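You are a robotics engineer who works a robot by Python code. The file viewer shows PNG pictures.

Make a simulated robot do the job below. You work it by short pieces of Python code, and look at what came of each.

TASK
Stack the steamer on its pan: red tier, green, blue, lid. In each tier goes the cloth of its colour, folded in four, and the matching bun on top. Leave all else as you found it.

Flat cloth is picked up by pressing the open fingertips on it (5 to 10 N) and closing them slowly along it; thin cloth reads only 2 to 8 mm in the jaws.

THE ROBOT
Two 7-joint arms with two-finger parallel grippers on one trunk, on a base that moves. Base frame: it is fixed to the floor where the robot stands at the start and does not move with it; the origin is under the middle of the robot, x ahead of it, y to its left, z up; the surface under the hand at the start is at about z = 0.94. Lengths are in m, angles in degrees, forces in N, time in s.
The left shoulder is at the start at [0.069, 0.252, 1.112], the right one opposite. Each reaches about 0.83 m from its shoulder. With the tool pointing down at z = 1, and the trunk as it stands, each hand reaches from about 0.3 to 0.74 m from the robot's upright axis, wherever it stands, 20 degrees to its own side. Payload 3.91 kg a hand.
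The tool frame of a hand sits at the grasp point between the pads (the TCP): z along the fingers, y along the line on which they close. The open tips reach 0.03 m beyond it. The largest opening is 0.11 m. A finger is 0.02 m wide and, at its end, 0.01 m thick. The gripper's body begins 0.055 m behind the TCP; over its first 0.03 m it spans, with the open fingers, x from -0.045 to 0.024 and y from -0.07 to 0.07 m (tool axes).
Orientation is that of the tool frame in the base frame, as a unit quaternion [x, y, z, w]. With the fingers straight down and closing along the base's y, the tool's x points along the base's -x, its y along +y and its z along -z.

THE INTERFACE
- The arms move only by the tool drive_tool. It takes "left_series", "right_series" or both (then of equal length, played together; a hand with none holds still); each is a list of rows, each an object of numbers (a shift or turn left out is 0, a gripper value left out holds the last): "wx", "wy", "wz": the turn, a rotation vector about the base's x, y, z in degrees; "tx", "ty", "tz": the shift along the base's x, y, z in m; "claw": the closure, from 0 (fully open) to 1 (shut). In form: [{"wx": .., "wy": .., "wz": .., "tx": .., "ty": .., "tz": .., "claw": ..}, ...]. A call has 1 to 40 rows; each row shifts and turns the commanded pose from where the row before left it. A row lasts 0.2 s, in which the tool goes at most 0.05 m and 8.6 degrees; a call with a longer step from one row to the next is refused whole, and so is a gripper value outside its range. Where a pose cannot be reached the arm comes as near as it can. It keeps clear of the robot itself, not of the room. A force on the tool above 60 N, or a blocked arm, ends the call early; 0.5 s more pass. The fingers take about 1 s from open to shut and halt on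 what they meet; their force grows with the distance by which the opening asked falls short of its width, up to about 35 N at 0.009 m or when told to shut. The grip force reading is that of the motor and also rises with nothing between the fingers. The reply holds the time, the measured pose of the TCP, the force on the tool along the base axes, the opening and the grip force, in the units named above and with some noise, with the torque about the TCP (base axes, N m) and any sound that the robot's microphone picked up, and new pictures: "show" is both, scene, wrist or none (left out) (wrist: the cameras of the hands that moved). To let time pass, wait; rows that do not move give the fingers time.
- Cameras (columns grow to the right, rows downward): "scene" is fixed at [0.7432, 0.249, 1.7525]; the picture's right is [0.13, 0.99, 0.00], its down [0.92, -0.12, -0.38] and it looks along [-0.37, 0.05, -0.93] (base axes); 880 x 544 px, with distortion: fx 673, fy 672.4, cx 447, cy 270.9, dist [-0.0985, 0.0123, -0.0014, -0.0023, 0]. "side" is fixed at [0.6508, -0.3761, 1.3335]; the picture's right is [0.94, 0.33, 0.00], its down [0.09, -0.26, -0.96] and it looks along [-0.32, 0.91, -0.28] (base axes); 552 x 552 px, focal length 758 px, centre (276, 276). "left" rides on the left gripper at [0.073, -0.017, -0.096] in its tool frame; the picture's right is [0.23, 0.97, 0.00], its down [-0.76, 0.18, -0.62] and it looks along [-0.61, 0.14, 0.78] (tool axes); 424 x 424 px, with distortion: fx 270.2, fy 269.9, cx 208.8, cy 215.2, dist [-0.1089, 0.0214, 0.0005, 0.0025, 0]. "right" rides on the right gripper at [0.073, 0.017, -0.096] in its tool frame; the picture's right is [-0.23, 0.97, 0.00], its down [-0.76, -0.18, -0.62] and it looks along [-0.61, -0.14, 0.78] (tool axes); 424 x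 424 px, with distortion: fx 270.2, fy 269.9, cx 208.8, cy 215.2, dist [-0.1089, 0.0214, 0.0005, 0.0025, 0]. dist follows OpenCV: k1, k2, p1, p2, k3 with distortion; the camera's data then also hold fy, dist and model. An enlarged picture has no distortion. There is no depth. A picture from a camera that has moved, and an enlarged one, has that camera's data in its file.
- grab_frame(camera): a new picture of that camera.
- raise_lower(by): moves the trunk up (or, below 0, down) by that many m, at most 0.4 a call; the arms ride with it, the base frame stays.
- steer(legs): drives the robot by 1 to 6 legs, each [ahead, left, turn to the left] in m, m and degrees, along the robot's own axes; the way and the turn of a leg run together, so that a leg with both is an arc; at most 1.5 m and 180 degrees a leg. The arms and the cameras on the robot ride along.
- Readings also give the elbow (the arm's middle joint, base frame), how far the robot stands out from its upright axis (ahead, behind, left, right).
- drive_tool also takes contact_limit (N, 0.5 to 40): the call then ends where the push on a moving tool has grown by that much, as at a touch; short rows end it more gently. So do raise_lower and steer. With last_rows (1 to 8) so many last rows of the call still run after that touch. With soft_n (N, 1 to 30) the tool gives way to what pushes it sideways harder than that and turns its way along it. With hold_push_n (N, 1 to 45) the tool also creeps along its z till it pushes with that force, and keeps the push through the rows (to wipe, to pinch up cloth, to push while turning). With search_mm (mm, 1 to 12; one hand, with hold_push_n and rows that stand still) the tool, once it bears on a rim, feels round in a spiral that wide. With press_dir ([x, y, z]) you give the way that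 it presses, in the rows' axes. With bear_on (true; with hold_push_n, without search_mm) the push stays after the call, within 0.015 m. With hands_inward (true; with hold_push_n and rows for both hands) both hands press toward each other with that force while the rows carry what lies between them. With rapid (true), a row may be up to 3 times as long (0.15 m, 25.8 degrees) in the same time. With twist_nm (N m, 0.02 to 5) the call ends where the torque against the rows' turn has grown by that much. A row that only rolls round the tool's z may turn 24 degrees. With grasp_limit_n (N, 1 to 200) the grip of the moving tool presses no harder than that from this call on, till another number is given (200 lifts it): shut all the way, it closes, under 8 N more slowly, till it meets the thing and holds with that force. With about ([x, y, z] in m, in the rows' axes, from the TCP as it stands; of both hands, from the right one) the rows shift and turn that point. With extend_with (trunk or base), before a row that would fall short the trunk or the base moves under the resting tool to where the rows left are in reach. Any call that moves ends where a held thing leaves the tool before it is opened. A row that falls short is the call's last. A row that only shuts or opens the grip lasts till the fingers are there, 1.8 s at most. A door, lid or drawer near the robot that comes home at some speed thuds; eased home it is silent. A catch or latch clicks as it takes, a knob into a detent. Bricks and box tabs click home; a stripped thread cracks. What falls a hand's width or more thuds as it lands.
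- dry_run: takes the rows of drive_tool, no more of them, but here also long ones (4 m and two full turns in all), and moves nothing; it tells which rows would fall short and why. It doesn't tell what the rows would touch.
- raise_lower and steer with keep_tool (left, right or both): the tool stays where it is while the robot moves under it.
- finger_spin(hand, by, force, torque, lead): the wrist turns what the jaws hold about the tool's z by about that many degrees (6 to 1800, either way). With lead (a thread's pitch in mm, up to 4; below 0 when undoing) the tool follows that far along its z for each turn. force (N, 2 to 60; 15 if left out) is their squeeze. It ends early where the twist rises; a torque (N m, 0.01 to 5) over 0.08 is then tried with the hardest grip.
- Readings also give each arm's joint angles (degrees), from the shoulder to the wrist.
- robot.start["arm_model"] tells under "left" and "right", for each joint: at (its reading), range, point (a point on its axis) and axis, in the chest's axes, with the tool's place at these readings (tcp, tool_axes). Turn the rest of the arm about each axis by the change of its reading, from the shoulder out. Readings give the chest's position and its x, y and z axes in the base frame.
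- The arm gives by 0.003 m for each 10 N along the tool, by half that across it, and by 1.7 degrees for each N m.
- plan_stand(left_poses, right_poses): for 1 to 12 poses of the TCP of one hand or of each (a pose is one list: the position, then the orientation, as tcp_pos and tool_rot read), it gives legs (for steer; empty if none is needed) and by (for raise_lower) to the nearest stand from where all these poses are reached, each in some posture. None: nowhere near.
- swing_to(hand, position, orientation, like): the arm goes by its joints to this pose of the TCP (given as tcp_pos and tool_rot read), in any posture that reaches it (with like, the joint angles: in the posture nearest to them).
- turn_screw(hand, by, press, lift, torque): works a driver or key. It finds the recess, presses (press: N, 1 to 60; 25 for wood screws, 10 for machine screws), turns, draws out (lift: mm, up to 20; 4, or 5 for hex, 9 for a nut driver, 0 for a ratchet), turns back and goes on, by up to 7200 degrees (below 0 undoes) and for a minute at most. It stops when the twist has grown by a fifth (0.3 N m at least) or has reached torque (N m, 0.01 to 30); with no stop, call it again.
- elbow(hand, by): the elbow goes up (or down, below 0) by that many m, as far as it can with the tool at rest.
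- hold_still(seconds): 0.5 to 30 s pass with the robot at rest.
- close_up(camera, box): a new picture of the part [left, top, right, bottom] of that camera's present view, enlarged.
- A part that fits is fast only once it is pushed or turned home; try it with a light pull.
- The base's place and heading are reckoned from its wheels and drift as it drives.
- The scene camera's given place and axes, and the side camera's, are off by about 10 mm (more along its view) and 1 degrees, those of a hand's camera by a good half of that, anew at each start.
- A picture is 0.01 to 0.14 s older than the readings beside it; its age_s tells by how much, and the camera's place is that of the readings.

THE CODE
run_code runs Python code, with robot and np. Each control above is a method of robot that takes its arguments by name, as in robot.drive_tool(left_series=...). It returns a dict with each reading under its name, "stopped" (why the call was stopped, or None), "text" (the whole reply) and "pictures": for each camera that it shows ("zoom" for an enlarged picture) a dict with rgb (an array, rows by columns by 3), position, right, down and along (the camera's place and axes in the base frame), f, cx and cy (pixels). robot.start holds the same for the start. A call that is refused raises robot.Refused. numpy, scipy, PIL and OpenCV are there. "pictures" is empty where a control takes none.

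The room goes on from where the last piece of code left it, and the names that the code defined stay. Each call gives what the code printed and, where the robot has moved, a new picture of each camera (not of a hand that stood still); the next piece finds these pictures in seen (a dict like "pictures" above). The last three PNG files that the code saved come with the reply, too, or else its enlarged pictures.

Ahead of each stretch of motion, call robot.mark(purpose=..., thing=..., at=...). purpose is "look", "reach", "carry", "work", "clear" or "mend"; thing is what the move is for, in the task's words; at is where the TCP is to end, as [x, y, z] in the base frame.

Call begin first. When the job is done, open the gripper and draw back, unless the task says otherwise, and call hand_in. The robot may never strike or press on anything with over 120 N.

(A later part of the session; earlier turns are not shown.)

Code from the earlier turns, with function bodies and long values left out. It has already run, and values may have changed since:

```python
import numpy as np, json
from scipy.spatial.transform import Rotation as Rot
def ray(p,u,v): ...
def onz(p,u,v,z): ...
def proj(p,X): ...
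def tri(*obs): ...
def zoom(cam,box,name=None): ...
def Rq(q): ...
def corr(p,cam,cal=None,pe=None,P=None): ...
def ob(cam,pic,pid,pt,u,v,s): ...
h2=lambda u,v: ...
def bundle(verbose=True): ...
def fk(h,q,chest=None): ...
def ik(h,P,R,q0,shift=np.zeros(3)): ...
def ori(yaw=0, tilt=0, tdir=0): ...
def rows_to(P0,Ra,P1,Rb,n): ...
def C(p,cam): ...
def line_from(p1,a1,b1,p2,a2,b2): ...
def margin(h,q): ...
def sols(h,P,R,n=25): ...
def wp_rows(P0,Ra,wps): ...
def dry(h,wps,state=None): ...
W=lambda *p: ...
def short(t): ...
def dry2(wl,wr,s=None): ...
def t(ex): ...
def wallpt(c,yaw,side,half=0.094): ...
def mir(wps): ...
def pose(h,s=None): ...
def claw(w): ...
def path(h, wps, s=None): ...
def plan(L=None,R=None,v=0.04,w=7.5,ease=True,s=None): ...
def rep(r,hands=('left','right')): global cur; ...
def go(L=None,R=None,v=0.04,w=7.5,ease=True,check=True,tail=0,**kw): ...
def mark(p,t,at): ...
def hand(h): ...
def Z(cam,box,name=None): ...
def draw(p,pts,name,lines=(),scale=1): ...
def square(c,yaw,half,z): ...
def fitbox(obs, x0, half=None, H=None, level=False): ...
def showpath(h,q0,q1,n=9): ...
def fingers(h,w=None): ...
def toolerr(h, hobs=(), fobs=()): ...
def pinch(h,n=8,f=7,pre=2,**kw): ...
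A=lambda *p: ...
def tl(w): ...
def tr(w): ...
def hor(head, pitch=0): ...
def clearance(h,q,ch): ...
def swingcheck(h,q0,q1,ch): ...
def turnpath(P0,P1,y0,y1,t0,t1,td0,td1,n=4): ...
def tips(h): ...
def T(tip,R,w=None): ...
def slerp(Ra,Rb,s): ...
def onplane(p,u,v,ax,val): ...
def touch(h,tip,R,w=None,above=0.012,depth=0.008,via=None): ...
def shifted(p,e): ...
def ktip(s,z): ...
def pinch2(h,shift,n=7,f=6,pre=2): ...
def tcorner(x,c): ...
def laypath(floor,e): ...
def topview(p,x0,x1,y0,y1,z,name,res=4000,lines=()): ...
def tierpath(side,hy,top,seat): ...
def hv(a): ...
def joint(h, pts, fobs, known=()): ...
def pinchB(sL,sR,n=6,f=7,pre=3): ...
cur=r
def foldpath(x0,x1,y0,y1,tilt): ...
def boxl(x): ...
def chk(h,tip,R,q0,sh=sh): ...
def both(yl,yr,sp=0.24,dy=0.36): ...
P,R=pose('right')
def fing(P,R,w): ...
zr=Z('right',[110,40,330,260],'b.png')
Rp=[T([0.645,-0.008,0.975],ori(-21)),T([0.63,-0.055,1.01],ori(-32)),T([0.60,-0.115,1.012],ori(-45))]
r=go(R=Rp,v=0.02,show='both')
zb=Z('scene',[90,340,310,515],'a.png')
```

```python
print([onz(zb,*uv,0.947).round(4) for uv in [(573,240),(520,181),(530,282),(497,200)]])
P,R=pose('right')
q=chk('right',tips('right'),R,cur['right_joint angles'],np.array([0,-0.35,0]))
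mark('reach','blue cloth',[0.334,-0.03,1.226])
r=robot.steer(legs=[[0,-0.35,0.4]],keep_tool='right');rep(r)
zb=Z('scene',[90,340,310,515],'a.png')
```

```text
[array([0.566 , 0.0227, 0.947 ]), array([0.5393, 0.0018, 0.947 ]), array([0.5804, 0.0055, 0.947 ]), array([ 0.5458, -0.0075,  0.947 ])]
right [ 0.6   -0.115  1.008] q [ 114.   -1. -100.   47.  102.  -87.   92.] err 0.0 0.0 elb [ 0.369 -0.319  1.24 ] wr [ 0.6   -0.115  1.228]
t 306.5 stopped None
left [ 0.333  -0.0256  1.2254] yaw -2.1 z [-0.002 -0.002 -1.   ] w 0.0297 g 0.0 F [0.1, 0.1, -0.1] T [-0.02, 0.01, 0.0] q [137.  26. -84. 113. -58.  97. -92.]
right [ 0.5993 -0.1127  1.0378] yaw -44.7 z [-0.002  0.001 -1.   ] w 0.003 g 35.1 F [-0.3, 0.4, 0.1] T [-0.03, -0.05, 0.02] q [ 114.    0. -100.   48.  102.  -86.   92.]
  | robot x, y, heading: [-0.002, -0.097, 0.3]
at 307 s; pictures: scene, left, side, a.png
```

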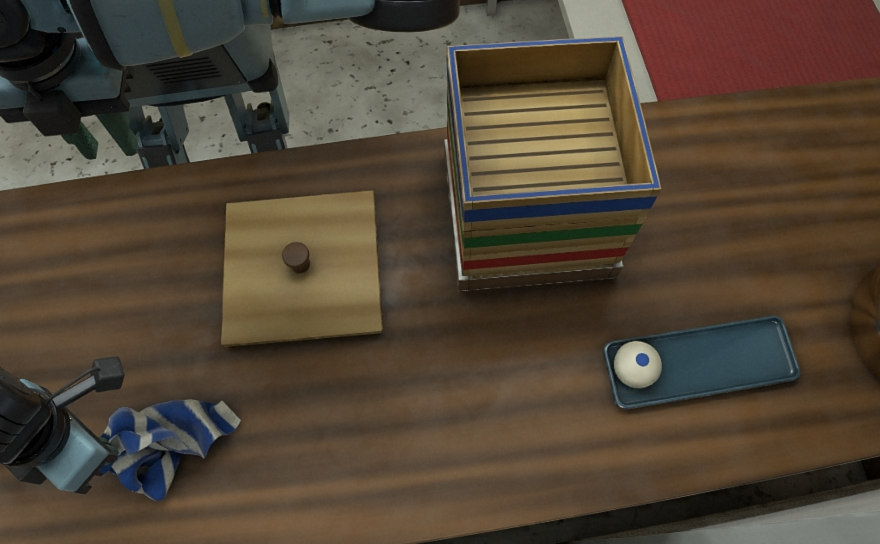

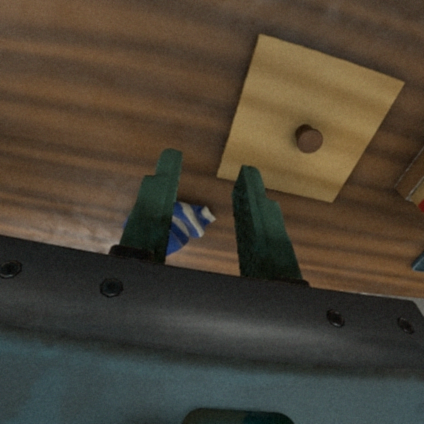

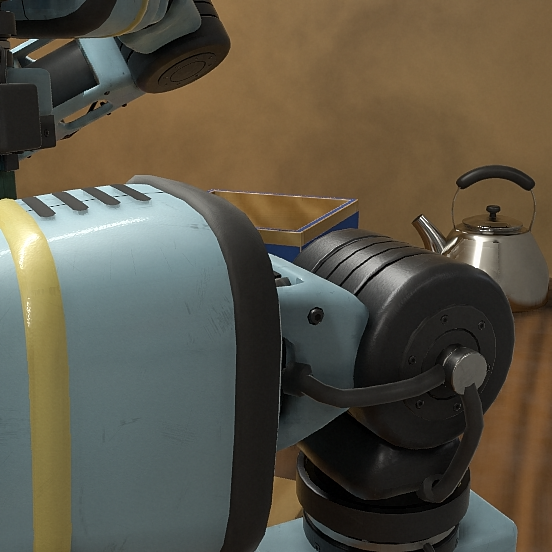

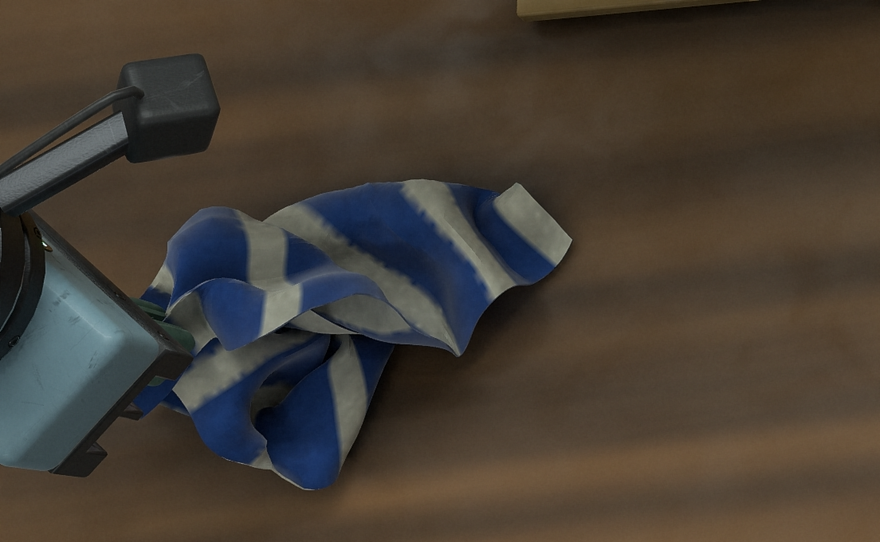

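```python
def spheres(h,P,R):
    s=-1 if h=='left' else 1
    L=[((0.085,0.02*s,-0.114),0.021),((0.05,0.012*s,-0.123),0.015)]
    for y in (-0.055,-0.02,0.02,0.055):
        for z in (-0.07,-0.095): L.append(((0,y,z),0.028))
    L+=[((-0.032,0,-0.08),0.026),((0,0,-0.13),0.045),((0,0,-0.19),0.068)]
    for z in (0.02,-0.01,-0.04): L.append(((0,0,z),0.025))
    return np.array([P+R@np.array(c) for c,_ in L]),np.array([r for _,r in L])
def gap(PL,RL,PR,RR):
    a,ra=spheres('left',PL+np.array([-0.003,-0.008,-0.003]),RL);b,rb=spheres('right',PR+np.array([-0.003,0.005,0.002]),RR)
    D=np.linalg.norm(a[:,None]-b[None],axis=2)-ra[:,None]-rb[None];i=np.unravel_index(D.argmin(),D.shape);return D.min(),i
def sim(pl,ik_=True):
    st={h:list(pose(h)) for h in('left','right')};q={h:np.array(cur[h+'_joint angles'],float) for h in st};out=[]
    n=len(next(iter(pl.values())))
    for i in range(n):
        el={}
        for h in st:
            if h+'_series' in pl:
                x=pl[h+'_series'][i];st[h][0]=st[h][0]+np.array([x.get(k,0) for k in('tx','ty','tz')]);st[h][1]=Rot.from_rotvec(np.radians([x.get(k,0) for k in('wx','wy','wz')])).as_matrix()@st[h][1]
            if ik_:
                q[h],_,_=ik(h,st[h][0],st[h][1],q[h]);el[h]=fk(h,q[h])[2][3]
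        g_,ii=gap(*st['left'],*st['right']);out.append((g_,ii,el))
    return out
Lp=[T([0.42,0.03,1.15],ori(55),0.021),T([0.53,0.03,1.07],ori(115),0.021),T([0.565,0.012,0.995],ori(130),0.021),T([0.565,0.012,0.946],ori(130),0.021)]
Rp=[T([0.60,-0.118,1.01],ori(-45,18,90)),T([0.60,-0.122,1.012],ori(-45,32,90)),T([0.60,-0.125,1.012],ori(-45,36,90)),T([0.60,-0.125,1.012],ori(-45,36,90))]
pl=plan(Lp,Rp);print(robot.dry_run(**pl)['text'][:300])
for g_,ii,el in sim(pl): print(round(g_,3),ii,el['left'].round(3),el['right'].round(3))
```

```text
every row is in reach
0.161 (np.int64(10), np.int64(12)) [0.304 0.283 1.363] [ 0.371 -0.325  1.241]
0.157 (np.int64(2), np.int64(12)) [0.3   0.292 1.361] [ 0.371 -0.335  1.239]
0.145 (np.int64(2), np.int64(12)) [0.297 0.3   1.359] [ 0.372 -0.346  1.238]
0.135 (np.int64(2), np.int64(12)) [0.295 0.307 1.356] [ 0.372 -0.355  1.236]
0.128 (np.int64(2), np.int64(0)) [0.293 0.311 1.354] [ 0.372 -0.365  1.233]
0.113 (np.int64(2), np.int64(0)) [0.293 0.314 1.352] [ 0.371 -0.374  1.23 ]
0.101 (np.int64(2), np.int64(0)) [0.294 0.314 1.35 ] [ 0.371 -0.383  1.227]
0.091 (np.int64(2), np.int64(0)) [0.296 0.312 1.348] [ 0.37  -0.391  1.224]
0.084 (np.int64(2), np.int64(0)) [0.299 0.308 1.347] [ 0.369 -0.397  1.221]
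0.081 (np.int64(2), np.int64(0)) [0.303 0.304 1.345] [ 0.368 -0.403  1.218]
0.082 (np.int64(2), np.int64(0)) [0.306 0.299 1.343] [ 0.368 -0.409  1.215]
0.079 (np.int64(0), np.int64(0)) [0.31  0.294 1.341] [ 0.367 -0.414  1.212]
0.061 (np.int64(0), np.int64(0)) [0.315 0.288 1.337] [ 0.366 -0.419  1.208]
0.05 (np.int64(0), np.int64(0)) [0.32  0.281 1.333] [ 0.364 -0.424  1.205]
0.046 (np.int64(0), np.int64(0)) [0.325 0.274 1.327] [ 0.363 -0.429  1.201]
0.053 (np.int64(0), np.int64(0)) [0.331 0.266 1.319] [ 0.362 -0.434  1.198]
0.064 (np.int64(0), np.int64(0)) [0.342 0.249 1.304] [ 0.36  -0.44   1.193]
0.052 (np.int64(0), np.int64(8)) [0.353 0.23  1.282] [ 0.358 -0.445  1.189]
0.051 (np.int64(0), np.int64(8)) [0.358 0.227 1.262] [ 0.358 -0.446  1.188]
0.055 (np.int64(0), np.int64(8)) [0.359 0.225 1.253] [ 0.358 -0.446  1.188]
at 307 s; pictures: scene, side
```

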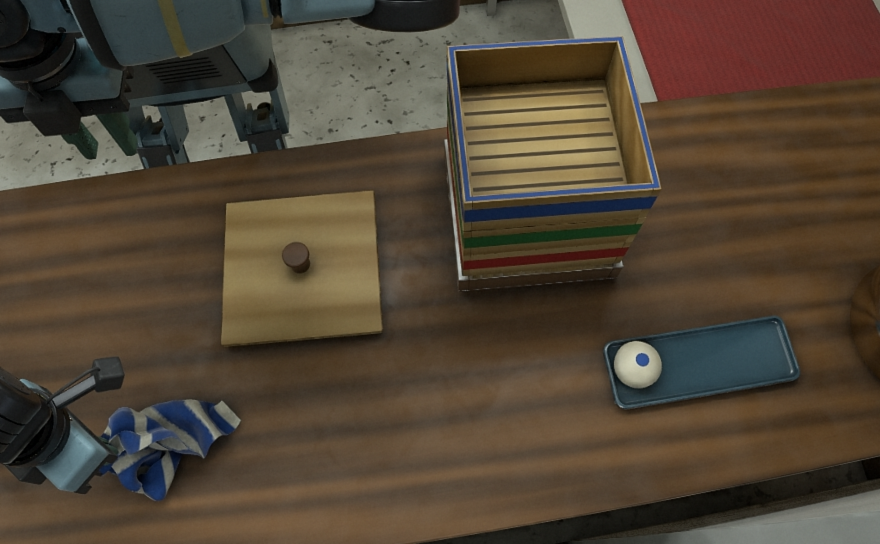

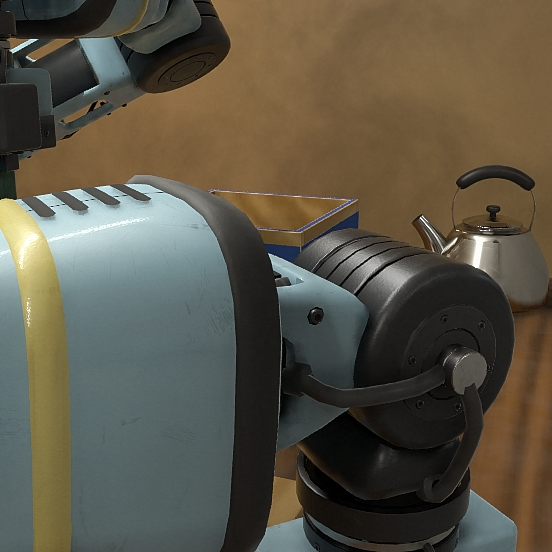

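```python
Lp=[T([0.42,0.035,1.15],ori(55),0.021),T([0.53,0.04,1.07],ori(115),0.021),T([0.565,0.012,0.995],ori(130),0.021)]
Rp=[T([0.60,-0.116,1.009],ori(-45,18,90)),T([0.60,-0.12,1.01],ori(-45,31,90)),T([0.60,-0.122,1.01],ori(-45,33,90))]
print(min(g_ for g_,_,_ in sim(plan(Lp,Rp),False)))
mark('reach','blue cloth',[0.565,0.012,1.025])
r=go(L=Lp,R=Rp,show='both')
print(cur['left_elbow'],cur['right_elbow'])
hl=hand('left');zl=Z('left',[110,40,330,260],'b.png');zb=Z('scene',[90,340,310,515],'a.png')
```

```text
0.04363389347107437
t 310.8 stopped None
left [0.5649 0.0119 1.0245] yaw 129.9 z [-0.002  0.001 -1.   ] w 0.0208 g 0.0 F [0.0, 0.0, 0.0] T [-0.01, 0.01, 0.0] q [ 121.   17. -113.   73.  -72.   77.    1.]
right [ 0.5998 -0.1383  1.0352] yaw -49.9 z [-0.003  0.545 -0.838] w 0.003 g 35.3 F [0.0, 0.3, -0.4] T [-0.02, 0.01, 0.03] q [104.  20. -85.  65. 110. -69.  85.]
  | left joints allow a turn about the tool's z of: [170.0, -180.0]
  | right joints allow a turn about the tool's z of: [90.0, -260.0]
  | robot x, y, heading: [-0.002, -0.0968, 0.3]
[0.3539, 0.2279, 1.2769] [0.36, -0.4361, 1.1898]
at 311 s; pictures: scene, right, left, side, b.png, a.png
```

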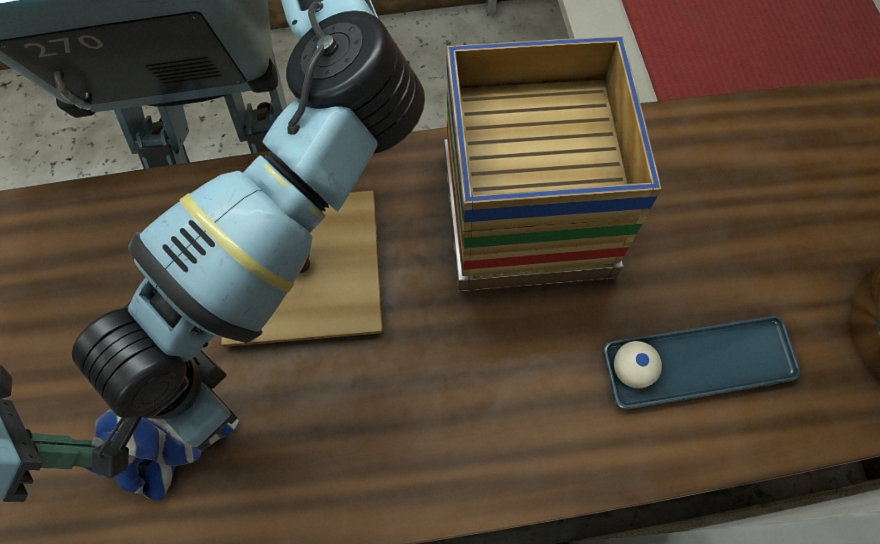

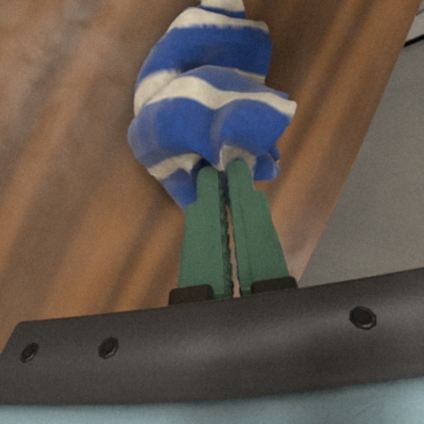

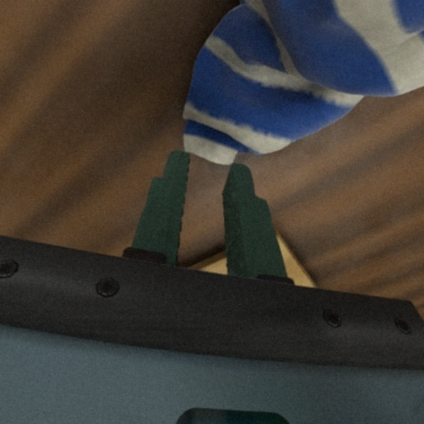

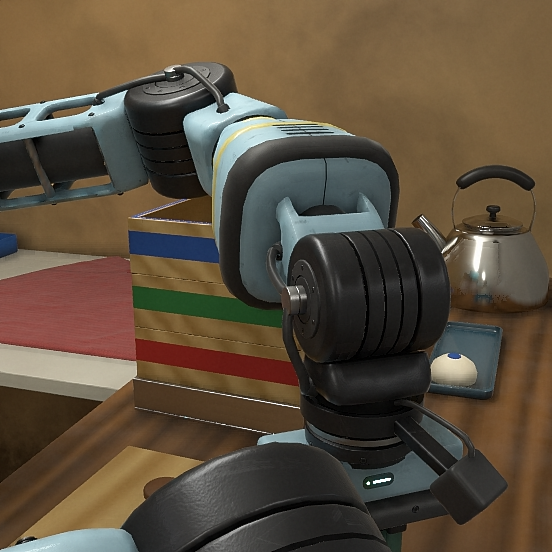

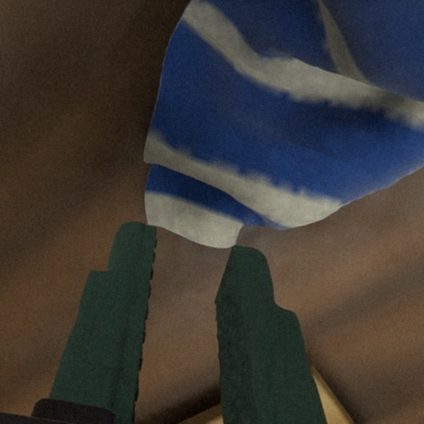

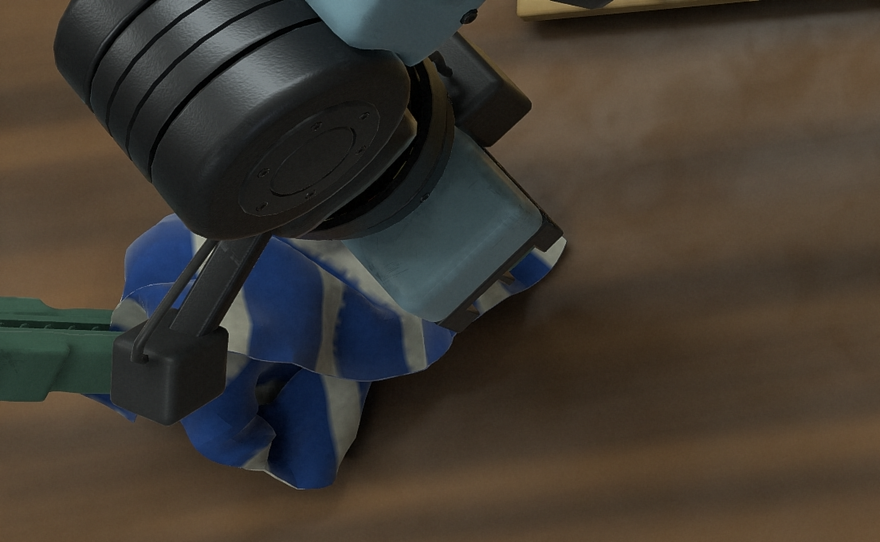

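```python
e,X=joint('left',[(zb,567,242,zl,148,223),(zb,552,268,zl,145,190),(zb,511,294,zl,145,161)],[])
for z in (0.948,0.956):
    print(z,[onz(zl,*uv,z).round(4)[:2] for uv in [(148,223),(145,190),(230,248),(243,226),(145,161)]])
print(onz(zb,567,242,0.947))
P,R=pose('left')
draw(zl,[],'b.png',fing(np.array([0.565,0.012,0.98]),R,0.021),scale=2)
```

```text
left e [-0.0014  0.0003  0.0001] pts [[0.5696 0.0245 0.9617]
 [0.5788 0.0181 0.9603]
 [0.5899 0.0073 0.9768]] res [-0.  -0.1 -0.  -0.   0.   0.1  0.1  0.1 -0.  -0.  -0.  -0. ]
0.948 [array([0.5666, 0.0291]), array([0.5771, 0.0217]), array([0.5394, 0.01  ]), array([0.5443, 0.0009]), array([0.5851, 0.0151])]
0.956 [array([0.5692, 0.0262]), array([0.5792, 0.0192]), array([0.5433, 0.008 ]), array([ 0.5479, -0.0007]), array([0.5868, 0.0128])]
[0.5665 0.0203 0.947 ]
at 311 s; pictures: b.png
```

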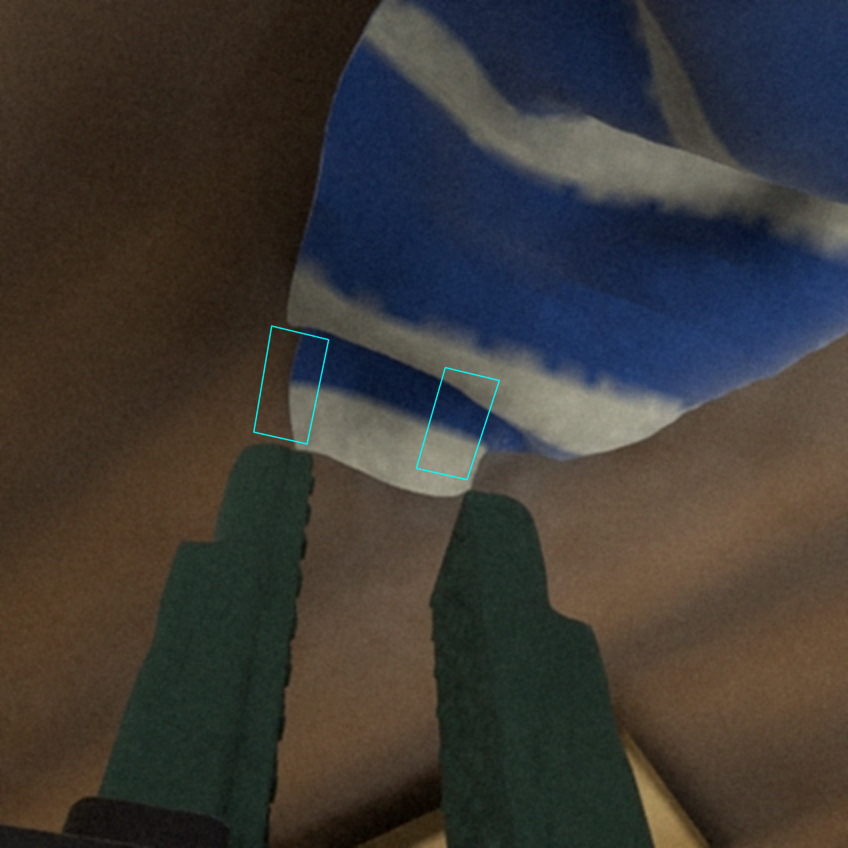

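```python
mark('reach','blue cloth',[0.5632,0.0108,0.976])
go(L=[T([0.5632,0.0108,0.964],ori(130))],v=0.02)
r=robot.drive_tool(left_series=[dict(tz=-0.004) for _ in range(7)],contact_limit=3,show='wrist');rep(r,['left']);print(tips('left'))
zl0=Z('left',[110,40,330,260],'a.png')
```

```text
t 311.6 stopped None
left [0.5629 0.0104 0.9947] yaw 129.8 z [ 0. -0. -1.] w 0.0208 g 0.1 F [-0.1, 0.1, -0.2] T [-0.02, -0.01, 0.0] q [ 119.   17. -114.   74.  -74.   74.    2.]
  | left joints allow a turn about the tool's z of: [170.0, -180.0]
  | robot x, y, heading: [-0.002, -0.0968, 0.3]
t 313.3 stopped stopped in row 6 (left hand): the force on the tool changed by as much as was asked; the commanded pose now lies on the row's line, as far along as the tool got
left [0.5631 0.0104 0.9789] yaw 129.8 z [-0.002  0.001 -1.   ] w 0.0208 g 0.0 F [0.1, 0.2, 0.8] T [-0.02, 0.01, 0.0] q [ 117.   17. -114.   73.  -75.   73.    2.]
  | left joints allow a turn about the tool's z of: [170.0, -180.0]
  | robot x, y, heading: [-0.002, -0.0968, 0.3]
  | stopped in row 6 (left hand): the force on the tool changed by as much as was asked; the commanded pose now lies on the row's line, as far along as the tool got
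[0.563  0.0104 0.9489]
at 313 s; pictures: scene, left, side, a.png
```

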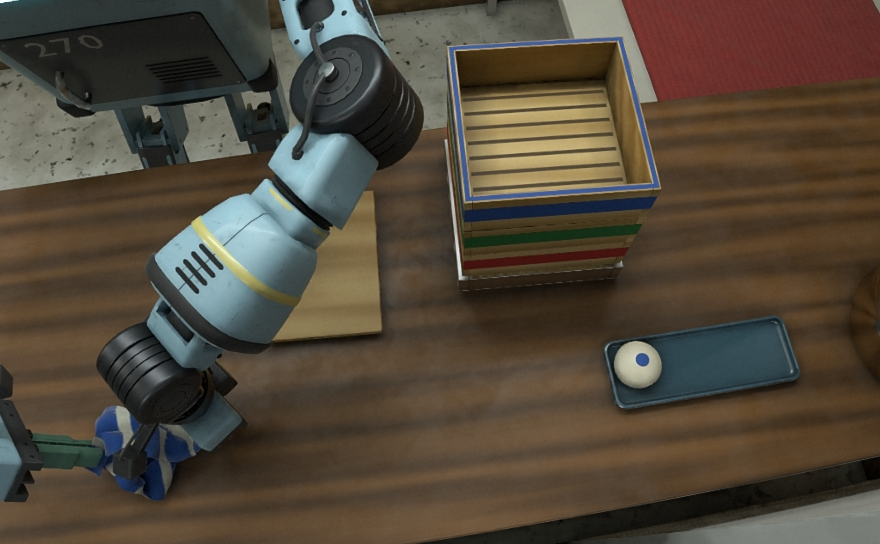

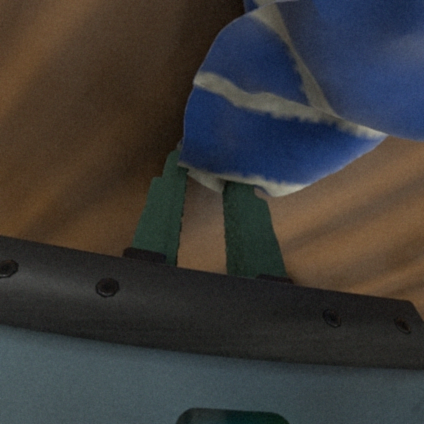

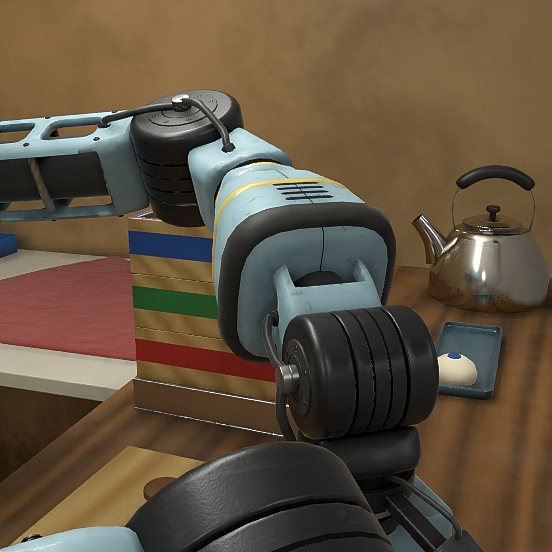

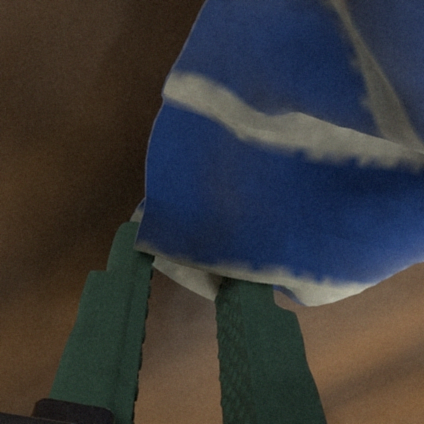

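```python
mark('work','blue cloth',[0.5632,0.0108,0.976])
r=pinch('left',n=6,f=7,show='wrist');print(tips('left'))
Lp=[T([0.562,0.013,0.99],ori(129)),T([0.55,0.02,1.09],ori(118)),T([0.53,0.012,1.19],ori(106)),T([0.515,-0.005,1.25],ori(100))]
Rp=[T([0.598,-0.13,1.035],ori(-47,30,90)),T([0.57,-0.16,1.11],ori(-60,20,90)),T([0.535,-0.195,1.195],ori(-74,8,90)),T([0.515,-0.232,1.25],ori(-80))]
pl=plan(Lp,Rp,0.03);print(robot.dry_run(**pl)['text'][:300])
for g_,ii,el in sim(pl): print(round(g_,3),ii,el['left'].round(3),el['right'].round(3))
```

```text
t 315.9 stopped None
left [0.563  0.0099 0.9786] yaw 129.9 z [ 0.006 -0.005 -1.   ] w 0.0 g 27.5 F [-0.9, -0.3, 7.1] T [-0.05, 0.02, 0.01] q [ 117.   17. -114.   74.  -75.   72.    2.]
  | left joints allow a turn about the tool's z of: [170.0, -180.0]
  | robot x, y, heading: [-0.002, -0.0968, 0.3]
[0.5632 0.0097 0.9486]
every row is in reach
0.044 (np.int64(0), np.int64(8)) [0.356 0.229 1.261] [ 0.36  -0.435  1.198]
0.046 (np.int64(0), np.int64(8)) [0.353 0.232 1.275] [ 0.36  -0.436  1.211]
0.048 (np.int64(12), np.int64(0)) [0.349 0.236 1.289] [ 0.359 -0.439  1.228]
0.05 (np.int64(12), np.int64(0)) [0.344 0.24  1.302] [ 0.356 -0.443  1.245]
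0.052 (np.int64(12), np.int64(0)) [0.339 0.243 1.315] [ 0.353 -0.447  1.262]
0.052 (np.int64(12), np.int64(0)) [0.335 0.243 1.327] [ 0.349 -0.449  1.279]
0.049 (np.int64(0), np.int64(0)) [0.33  0.242 1.339] [ 0.345 -0.449  1.298]
0.038 (np.int64(0), np.int64(0)) [0.326 0.239 1.351] [ 0.339 -0.447  1.316]
0.028 (np.int64(0), np.int64(0)) [0.322 0.235 1.362] [ 0.334 -0.446  1.333]
0.022 (np.int64(0), np.int64(0)) [0.318 0.228 1.373] [ 0.327 -0.445  1.349]
0.016 (np.int64(0), np.int64(0)) [0.314 0.218 1.383] [ 0.319 -0.445  1.363]
0.013 (np.int64(0), np.int64(0)) [0.312 0.213 1.388] [ 0.316 -0.445  1.37 ]
at 316 s; pictures: scene, left, side
```

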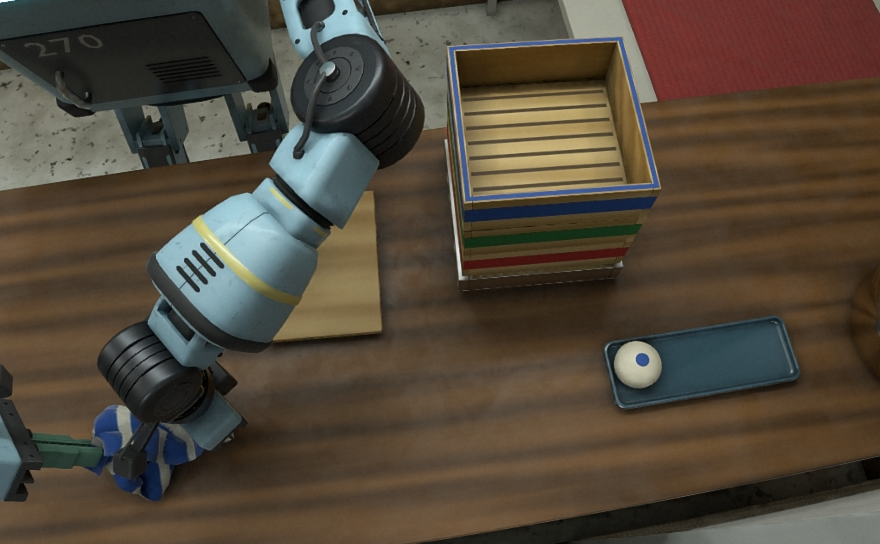

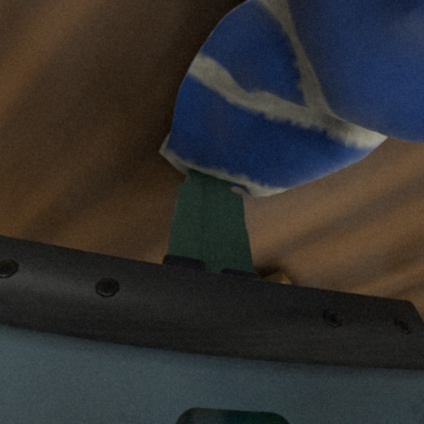

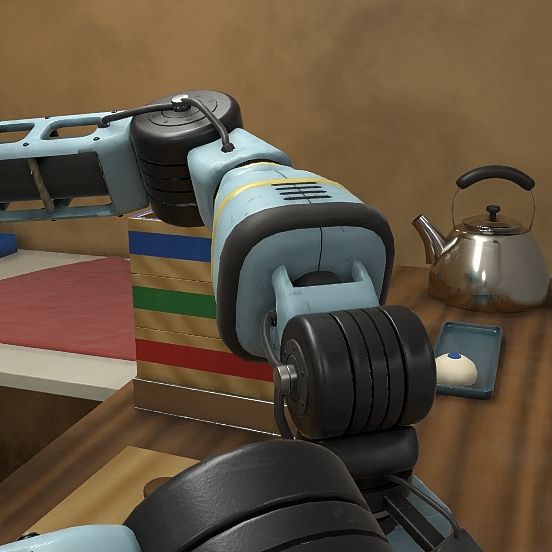

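```python
mark('mend','blue cloth',[0.5632,0.0108,1.012])
r=robot.drive_tool(left_series=[dict(tz=0.008),dict(tz=0.016,claw=claw(0.024)),dict(tz=0.012)],show='wrist');rep(r,['left'])
hl=hand('left');zl=Z('left',[110,40,330,260],'b.png');zb=Z('scene',[150,380,290,490],'a.png');zr=Z('right',[130,0,330,200],'c.png')
```

```text
t 316.8 stopped None
left [0.5629 0.0107 1.0112] yaw 129.9 z [ 0.003 -0.004 -1.   ] w 0.024 g 0.1 F [0.0, 0.2, -0.3] T [-0.02, 0.0, 0.01] q [ 120.   17. -112.   74.  -73.   76.    2.]
  | left joints allow a turn about the tool's z of: [170.0, -180.0]
  | robot x, y, heading: [-0.002, -0.0968, 0.3]
at 317 s; pictures: scene, left, side, b.png, a.png, c.png
```

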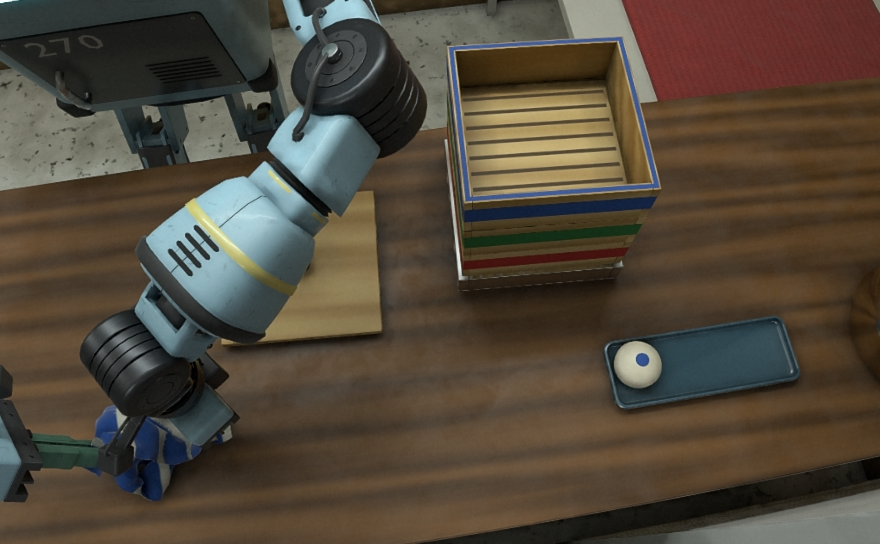

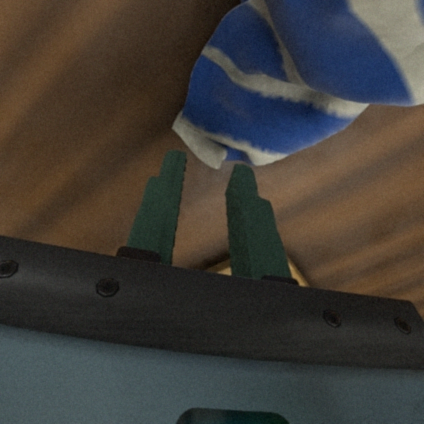

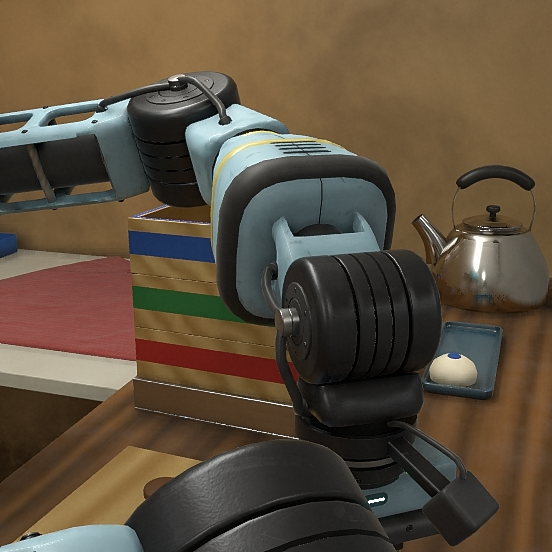

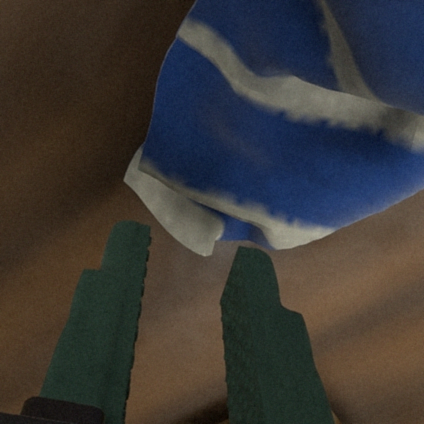

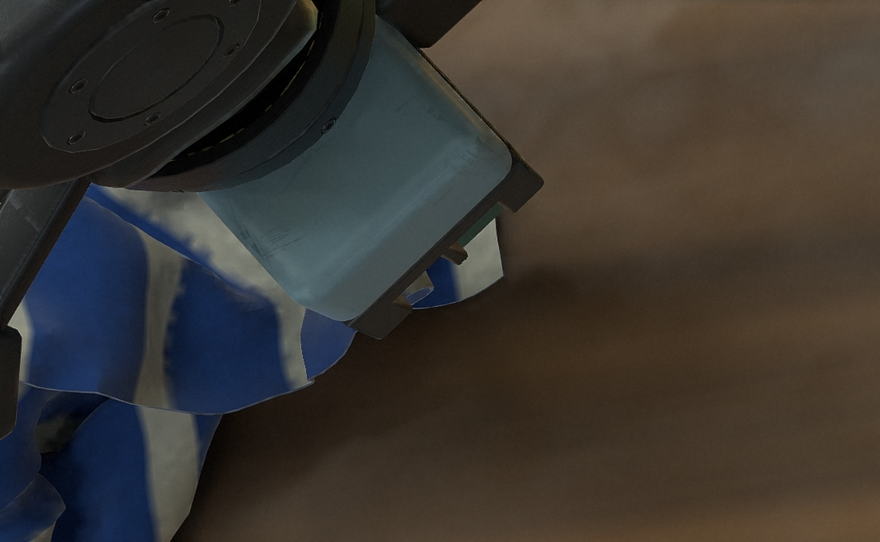

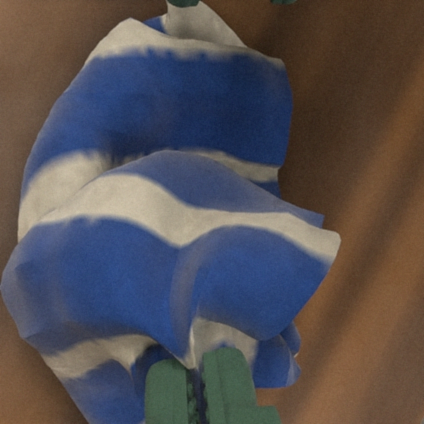

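```python
zl=Z('left',[160,100,270,210],'b.png')
for z in (0.949,0.957):
    print(z,[onz(hl,*uv,z).round(4)[:2] for uv in [(172,128),(180,112),(217,169),(226,153),(224,162),(247,163),(255,166),(288,156)]])
print(onz(zb,502,277,0.947),onz(zb,502,277,0.957),onz(zb,495,220,0.955),onz(zb,415,308,0.955))
```

```text
0.949 [array([0.586 , 0.0192]), array([0.5905, 0.0092]), array([0.5473, 0.0137]), array([0.5533, 0.0025]), array([0.5488, 0.0071]), array([ 0.5394, -0.0045]), array([ 0.5345, -0.0075]), array([ 0.5283, -0.0284])]
0.957 [array([0.5877, 0.0165]), array([0.592, 0.007]), array([0.551 , 0.0113]), array([0.5567, 0.0007]), array([0.5524, 0.0051]), array([ 0.5435, -0.0059]), array([ 0.5388, -0.0089]), array([ 0.533 , -0.0287])]
[0.585  0.0114 0.947 ] [0.587  0.0143 0.957 ] [0.5724 0.0122 0.955 ] [ 0.5912 -0.0074  0.955 ]
at 317 s; pictures: b.png
```

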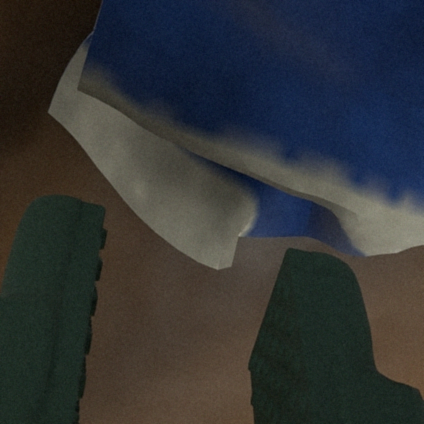

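```python
Lp=[T([0.5575,0.0105,0.978],ori(104),0.027),T([0.5575,0.0105,0.964],ori(102),0.027)]
print([round(g_,3) for g_,_,_ in sim(plan(Lp+[T([0.5575,0.0105,0.946],ori(102))],None,0.02),False)])
mark('mend','blue cloth',[0.5575,0.0105,0.977])
go(L=Lp,v=0.02)
r=robot.drive_tool(left_series=[dict(tz=-0.004) for _ in range(7)],contact_limit=3,show='wrist');rep(r,['left']);print(tips('left'))
zl0=Z('left',[130,80,290,240],'a.png')
```

```text
[np.float64(0.037), np.float64(0.032), np.float64(0.028), np.float64(0.027), np.float64(0.027), np.float64(0.031), np.float64(0.029)]
t 318.5 stopped None
left [0.5578 0.0107 0.9944] yaw 101.9 z [ 0.004  0.005 -1.   ] w 0.027 g 0.1 F [-0.1, 0.5, -0.3] T [-0.07, -0.01, 0.01] q [ 117.   18. -111.   76.  -77.   75.  -24.]
  | left joints allow a turn about the tool's z of: [140.0, -210.0]
  | robot x, y, heading: [-0.002, -0.0968, 0.3]
t 320.1 stopped stopped in row 6 (left hand): the force on the tool changed by as much as was asked; the commanded pose now lies on the row's line, as far along as the tool got
left [0.5582 0.01   0.9782] yaw 102.0 z [ 0.004  0.005 -1.   ] w 0.027 g 0.0 F [0.1, 0.3, 0.8] T [-0.05, 0.0, 0.01] q [ 116.   18. -111.   75.  -78.   74.  -24.]
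  | left joints allow a turn about the tool's z of: [140.0, -210.0]
  | robot x, y, heading: [-0.002, -0.0969, 0.3]
  | stopped in row 6 (left hand): the force on the tool changed by as much as was asked; the commanded pose now lies on the row's line, as far along as the tool got
[0.5583 0.0101 0.9482]
at 320 s; pictures: scene, left, side, a.png
```

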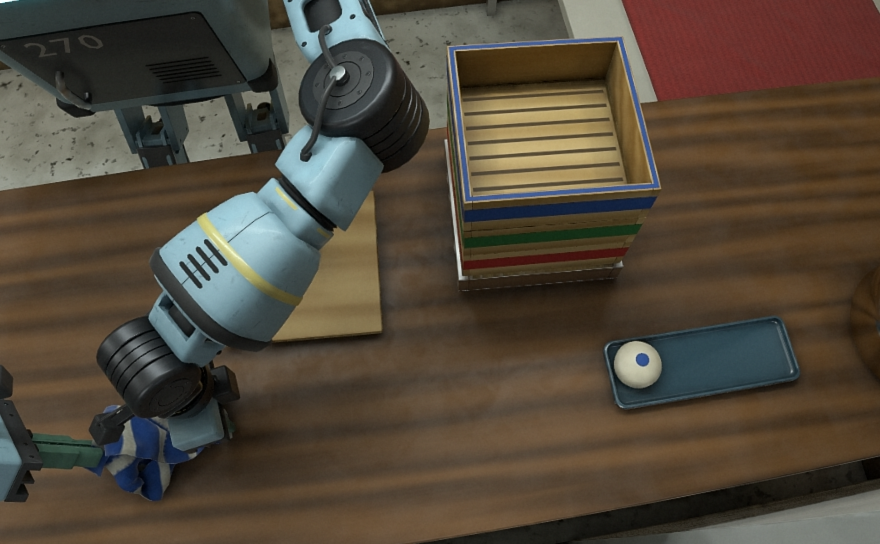

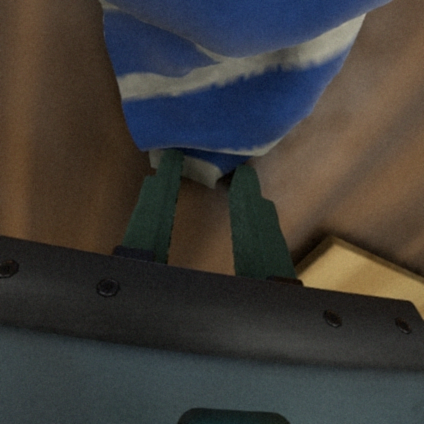

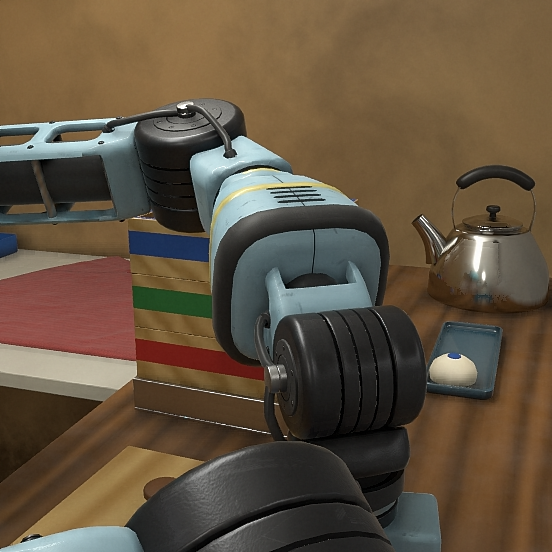

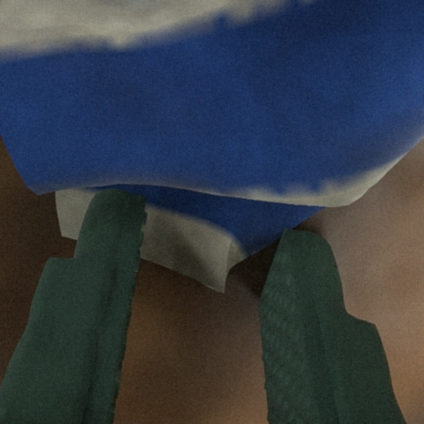

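```python
mark('work','blue cloth',[0.568,0.012,0.977])
r=pinch2('left',[0.010,0.0015,0],n=7,f=6)
r=robot.hold_still(seconds=0.5);rep(r,['left'])
zl0=Z('left',[130,80,290,240],'a.png')
```

```text
t 322.2 stopped None
left [0.5667 0.0113 0.9786] yaw 102.2 z [-0.004 -0.002 -1.   ] w 0.0024 g 5.5 F [-2.0, 0.2, 7.2] T [-0.09, 0.02, -0.01] q [ 115.   17. -111.   72.  -77.   75.  -26.]
  | left joints allow a turn about the tool's z of: [140.0, -210.0]
  | robot x, y, heading: [-0.0021, -0.0968, 0.3]
t 322.7 stopped None
left [0.5668 0.0113 0.9786] yaw 102.2 z [-0.005 -0.003 -1.   ] w 0.0024 g 6.5 F [-2.1, 0.2, 7.3] T [-0.08, 0.01, 0.0] q [ 115.   17. -111.   72.  -77.   75.  -26.]
  | robot x, y, heading: [-0.002, -0.0968, 0.3]
at 323 s; pictures: scene, left, side, a.png
```

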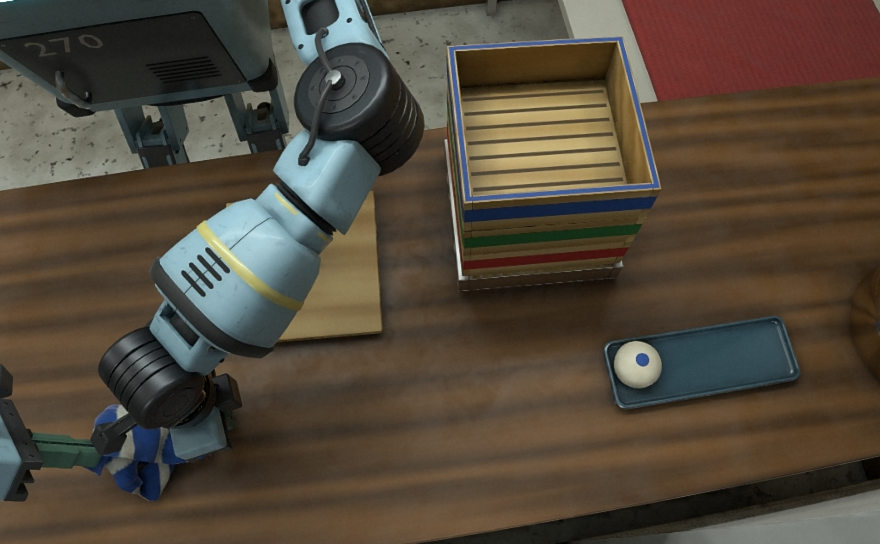

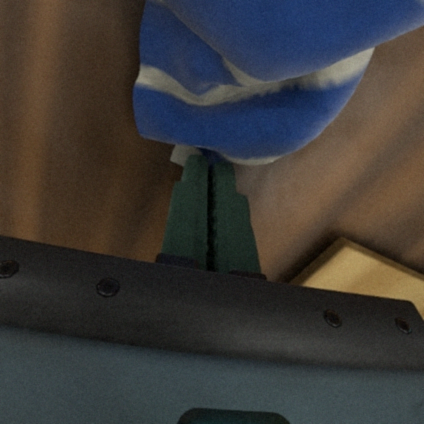

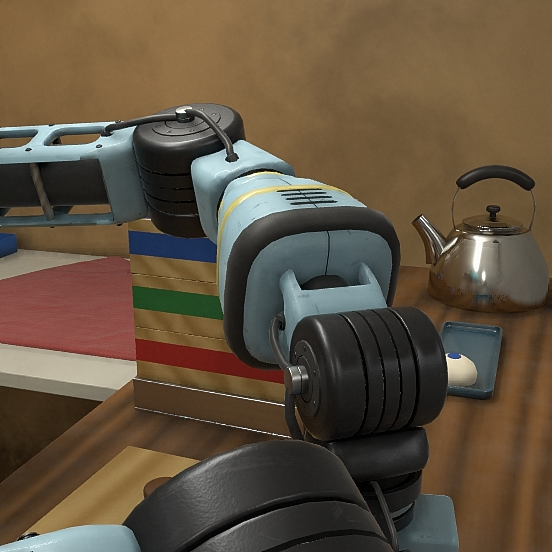

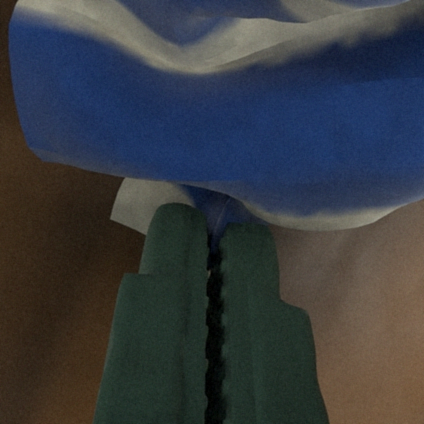

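```python
Lp=[T([0.566,0.014,0.99],ori(103)),T([0.555,0.02,1.09],ori(103)),T([0.535,0.012,1.19],ori(101)),T([0.515,-0.005,1.25],ori(100))]
Rp=[T([0.598,-0.13,1.035],ori(-47,32,90)),T([0.57,-0.162,1.11],ori(-58,25,90)),T([0.537,-0.198,1.195],ori(-72,16,90)),T([0.515,-0.232,1.25],ori(-80,10,90))]
pl=plan(Lp,Rp,0.028)
print([round(g_,3) for g_,_,_ in sim(pl,False)])
assert min(g_ for g_,_,_ in sim(pl,False))>0.022
mark('work','blue cloth',[0.515,-0.005,1.28])
r=go(L=Lp,R=Rp,v=0.028,show='both')
```

```text
[np.float64(0.029), np.float64(0.033), np.float64(0.039), np.float64(0.046), np.float64(0.054), np.float64(0.061), np.float64(0.058), np.float64(0.054), np.float64(0.05), np.float64(0.046), np.float64(0.043), np.float64(0.04), np.float64(0.039)]
t 325.8 stopped None
left [ 0.5156 -0.0058  1.2775] yaw 100.0 z [ 0.004 -0.001 -1.   ] w 0.0024 g 5.6 F [0.0, -4.2, 0.1] T [-0.18, 0.03, 0.0] q [141.  15. -98.  67. -61. 103. -27.]
right [ 0.5152 -0.2361  1.2803] yaw -80.4 z [ 0.001  0.174 -0.985] w 0.003 g 34.9 F [-0.7, 4.7, -0.4] T [0.12, -0.13, -0.02] q [ 136.   27.  -89.   74.  117. -102.  133.]
  | left joints allow a turn about the tool's z of: [150.0, -220.0]
  | right joints allow a turn about the tool's z of: [40.0, -310.0]
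  | robot x, y, heading: [-0.002, -0.0968, 0.3]
at 327 s; pictures: scene, right, left, side
```

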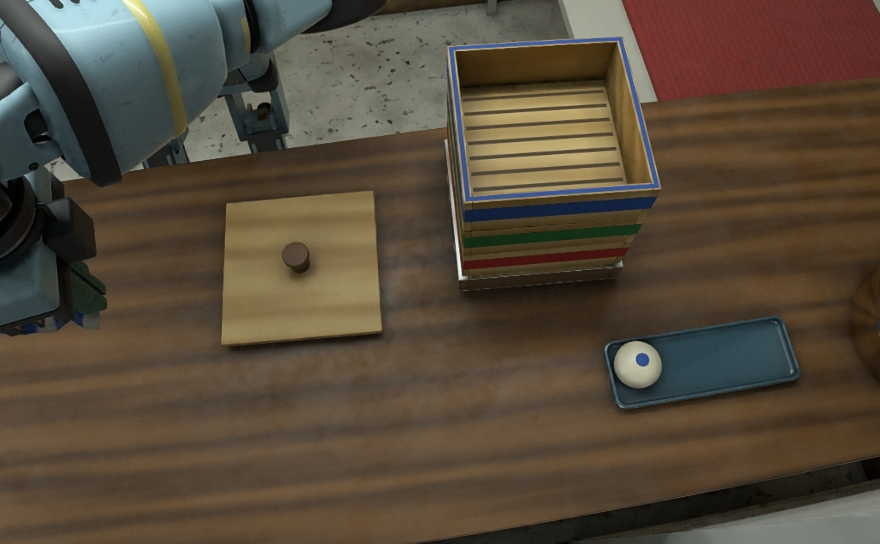

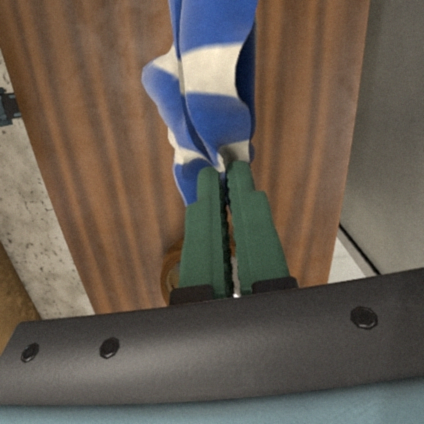

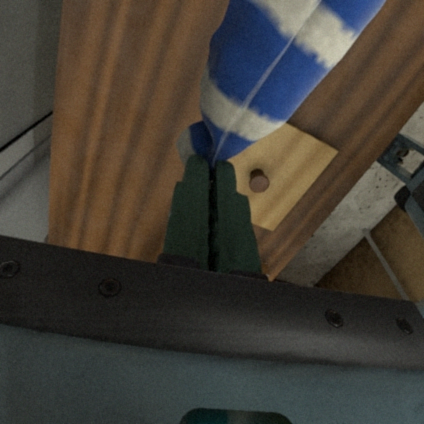

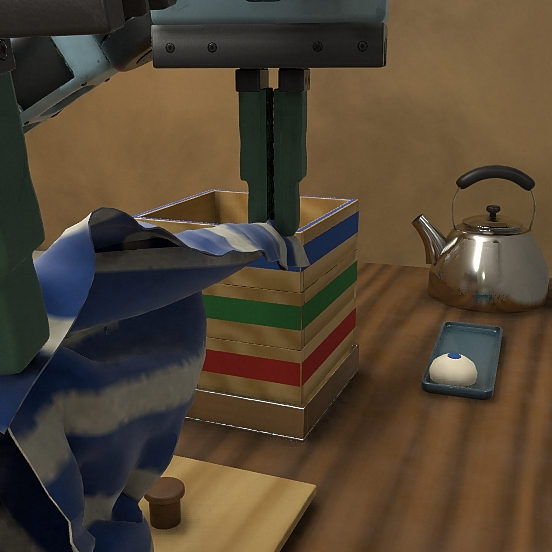

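```python
zd=Z('side',[0,180,340,520],'a.png');zl=Z('left',[150,0,400,250],'b.png');zr=Z('right',[90,0,320,230],'c.png')
```

```text
at 327 s; pictures: a.png, b.png, c.png
```

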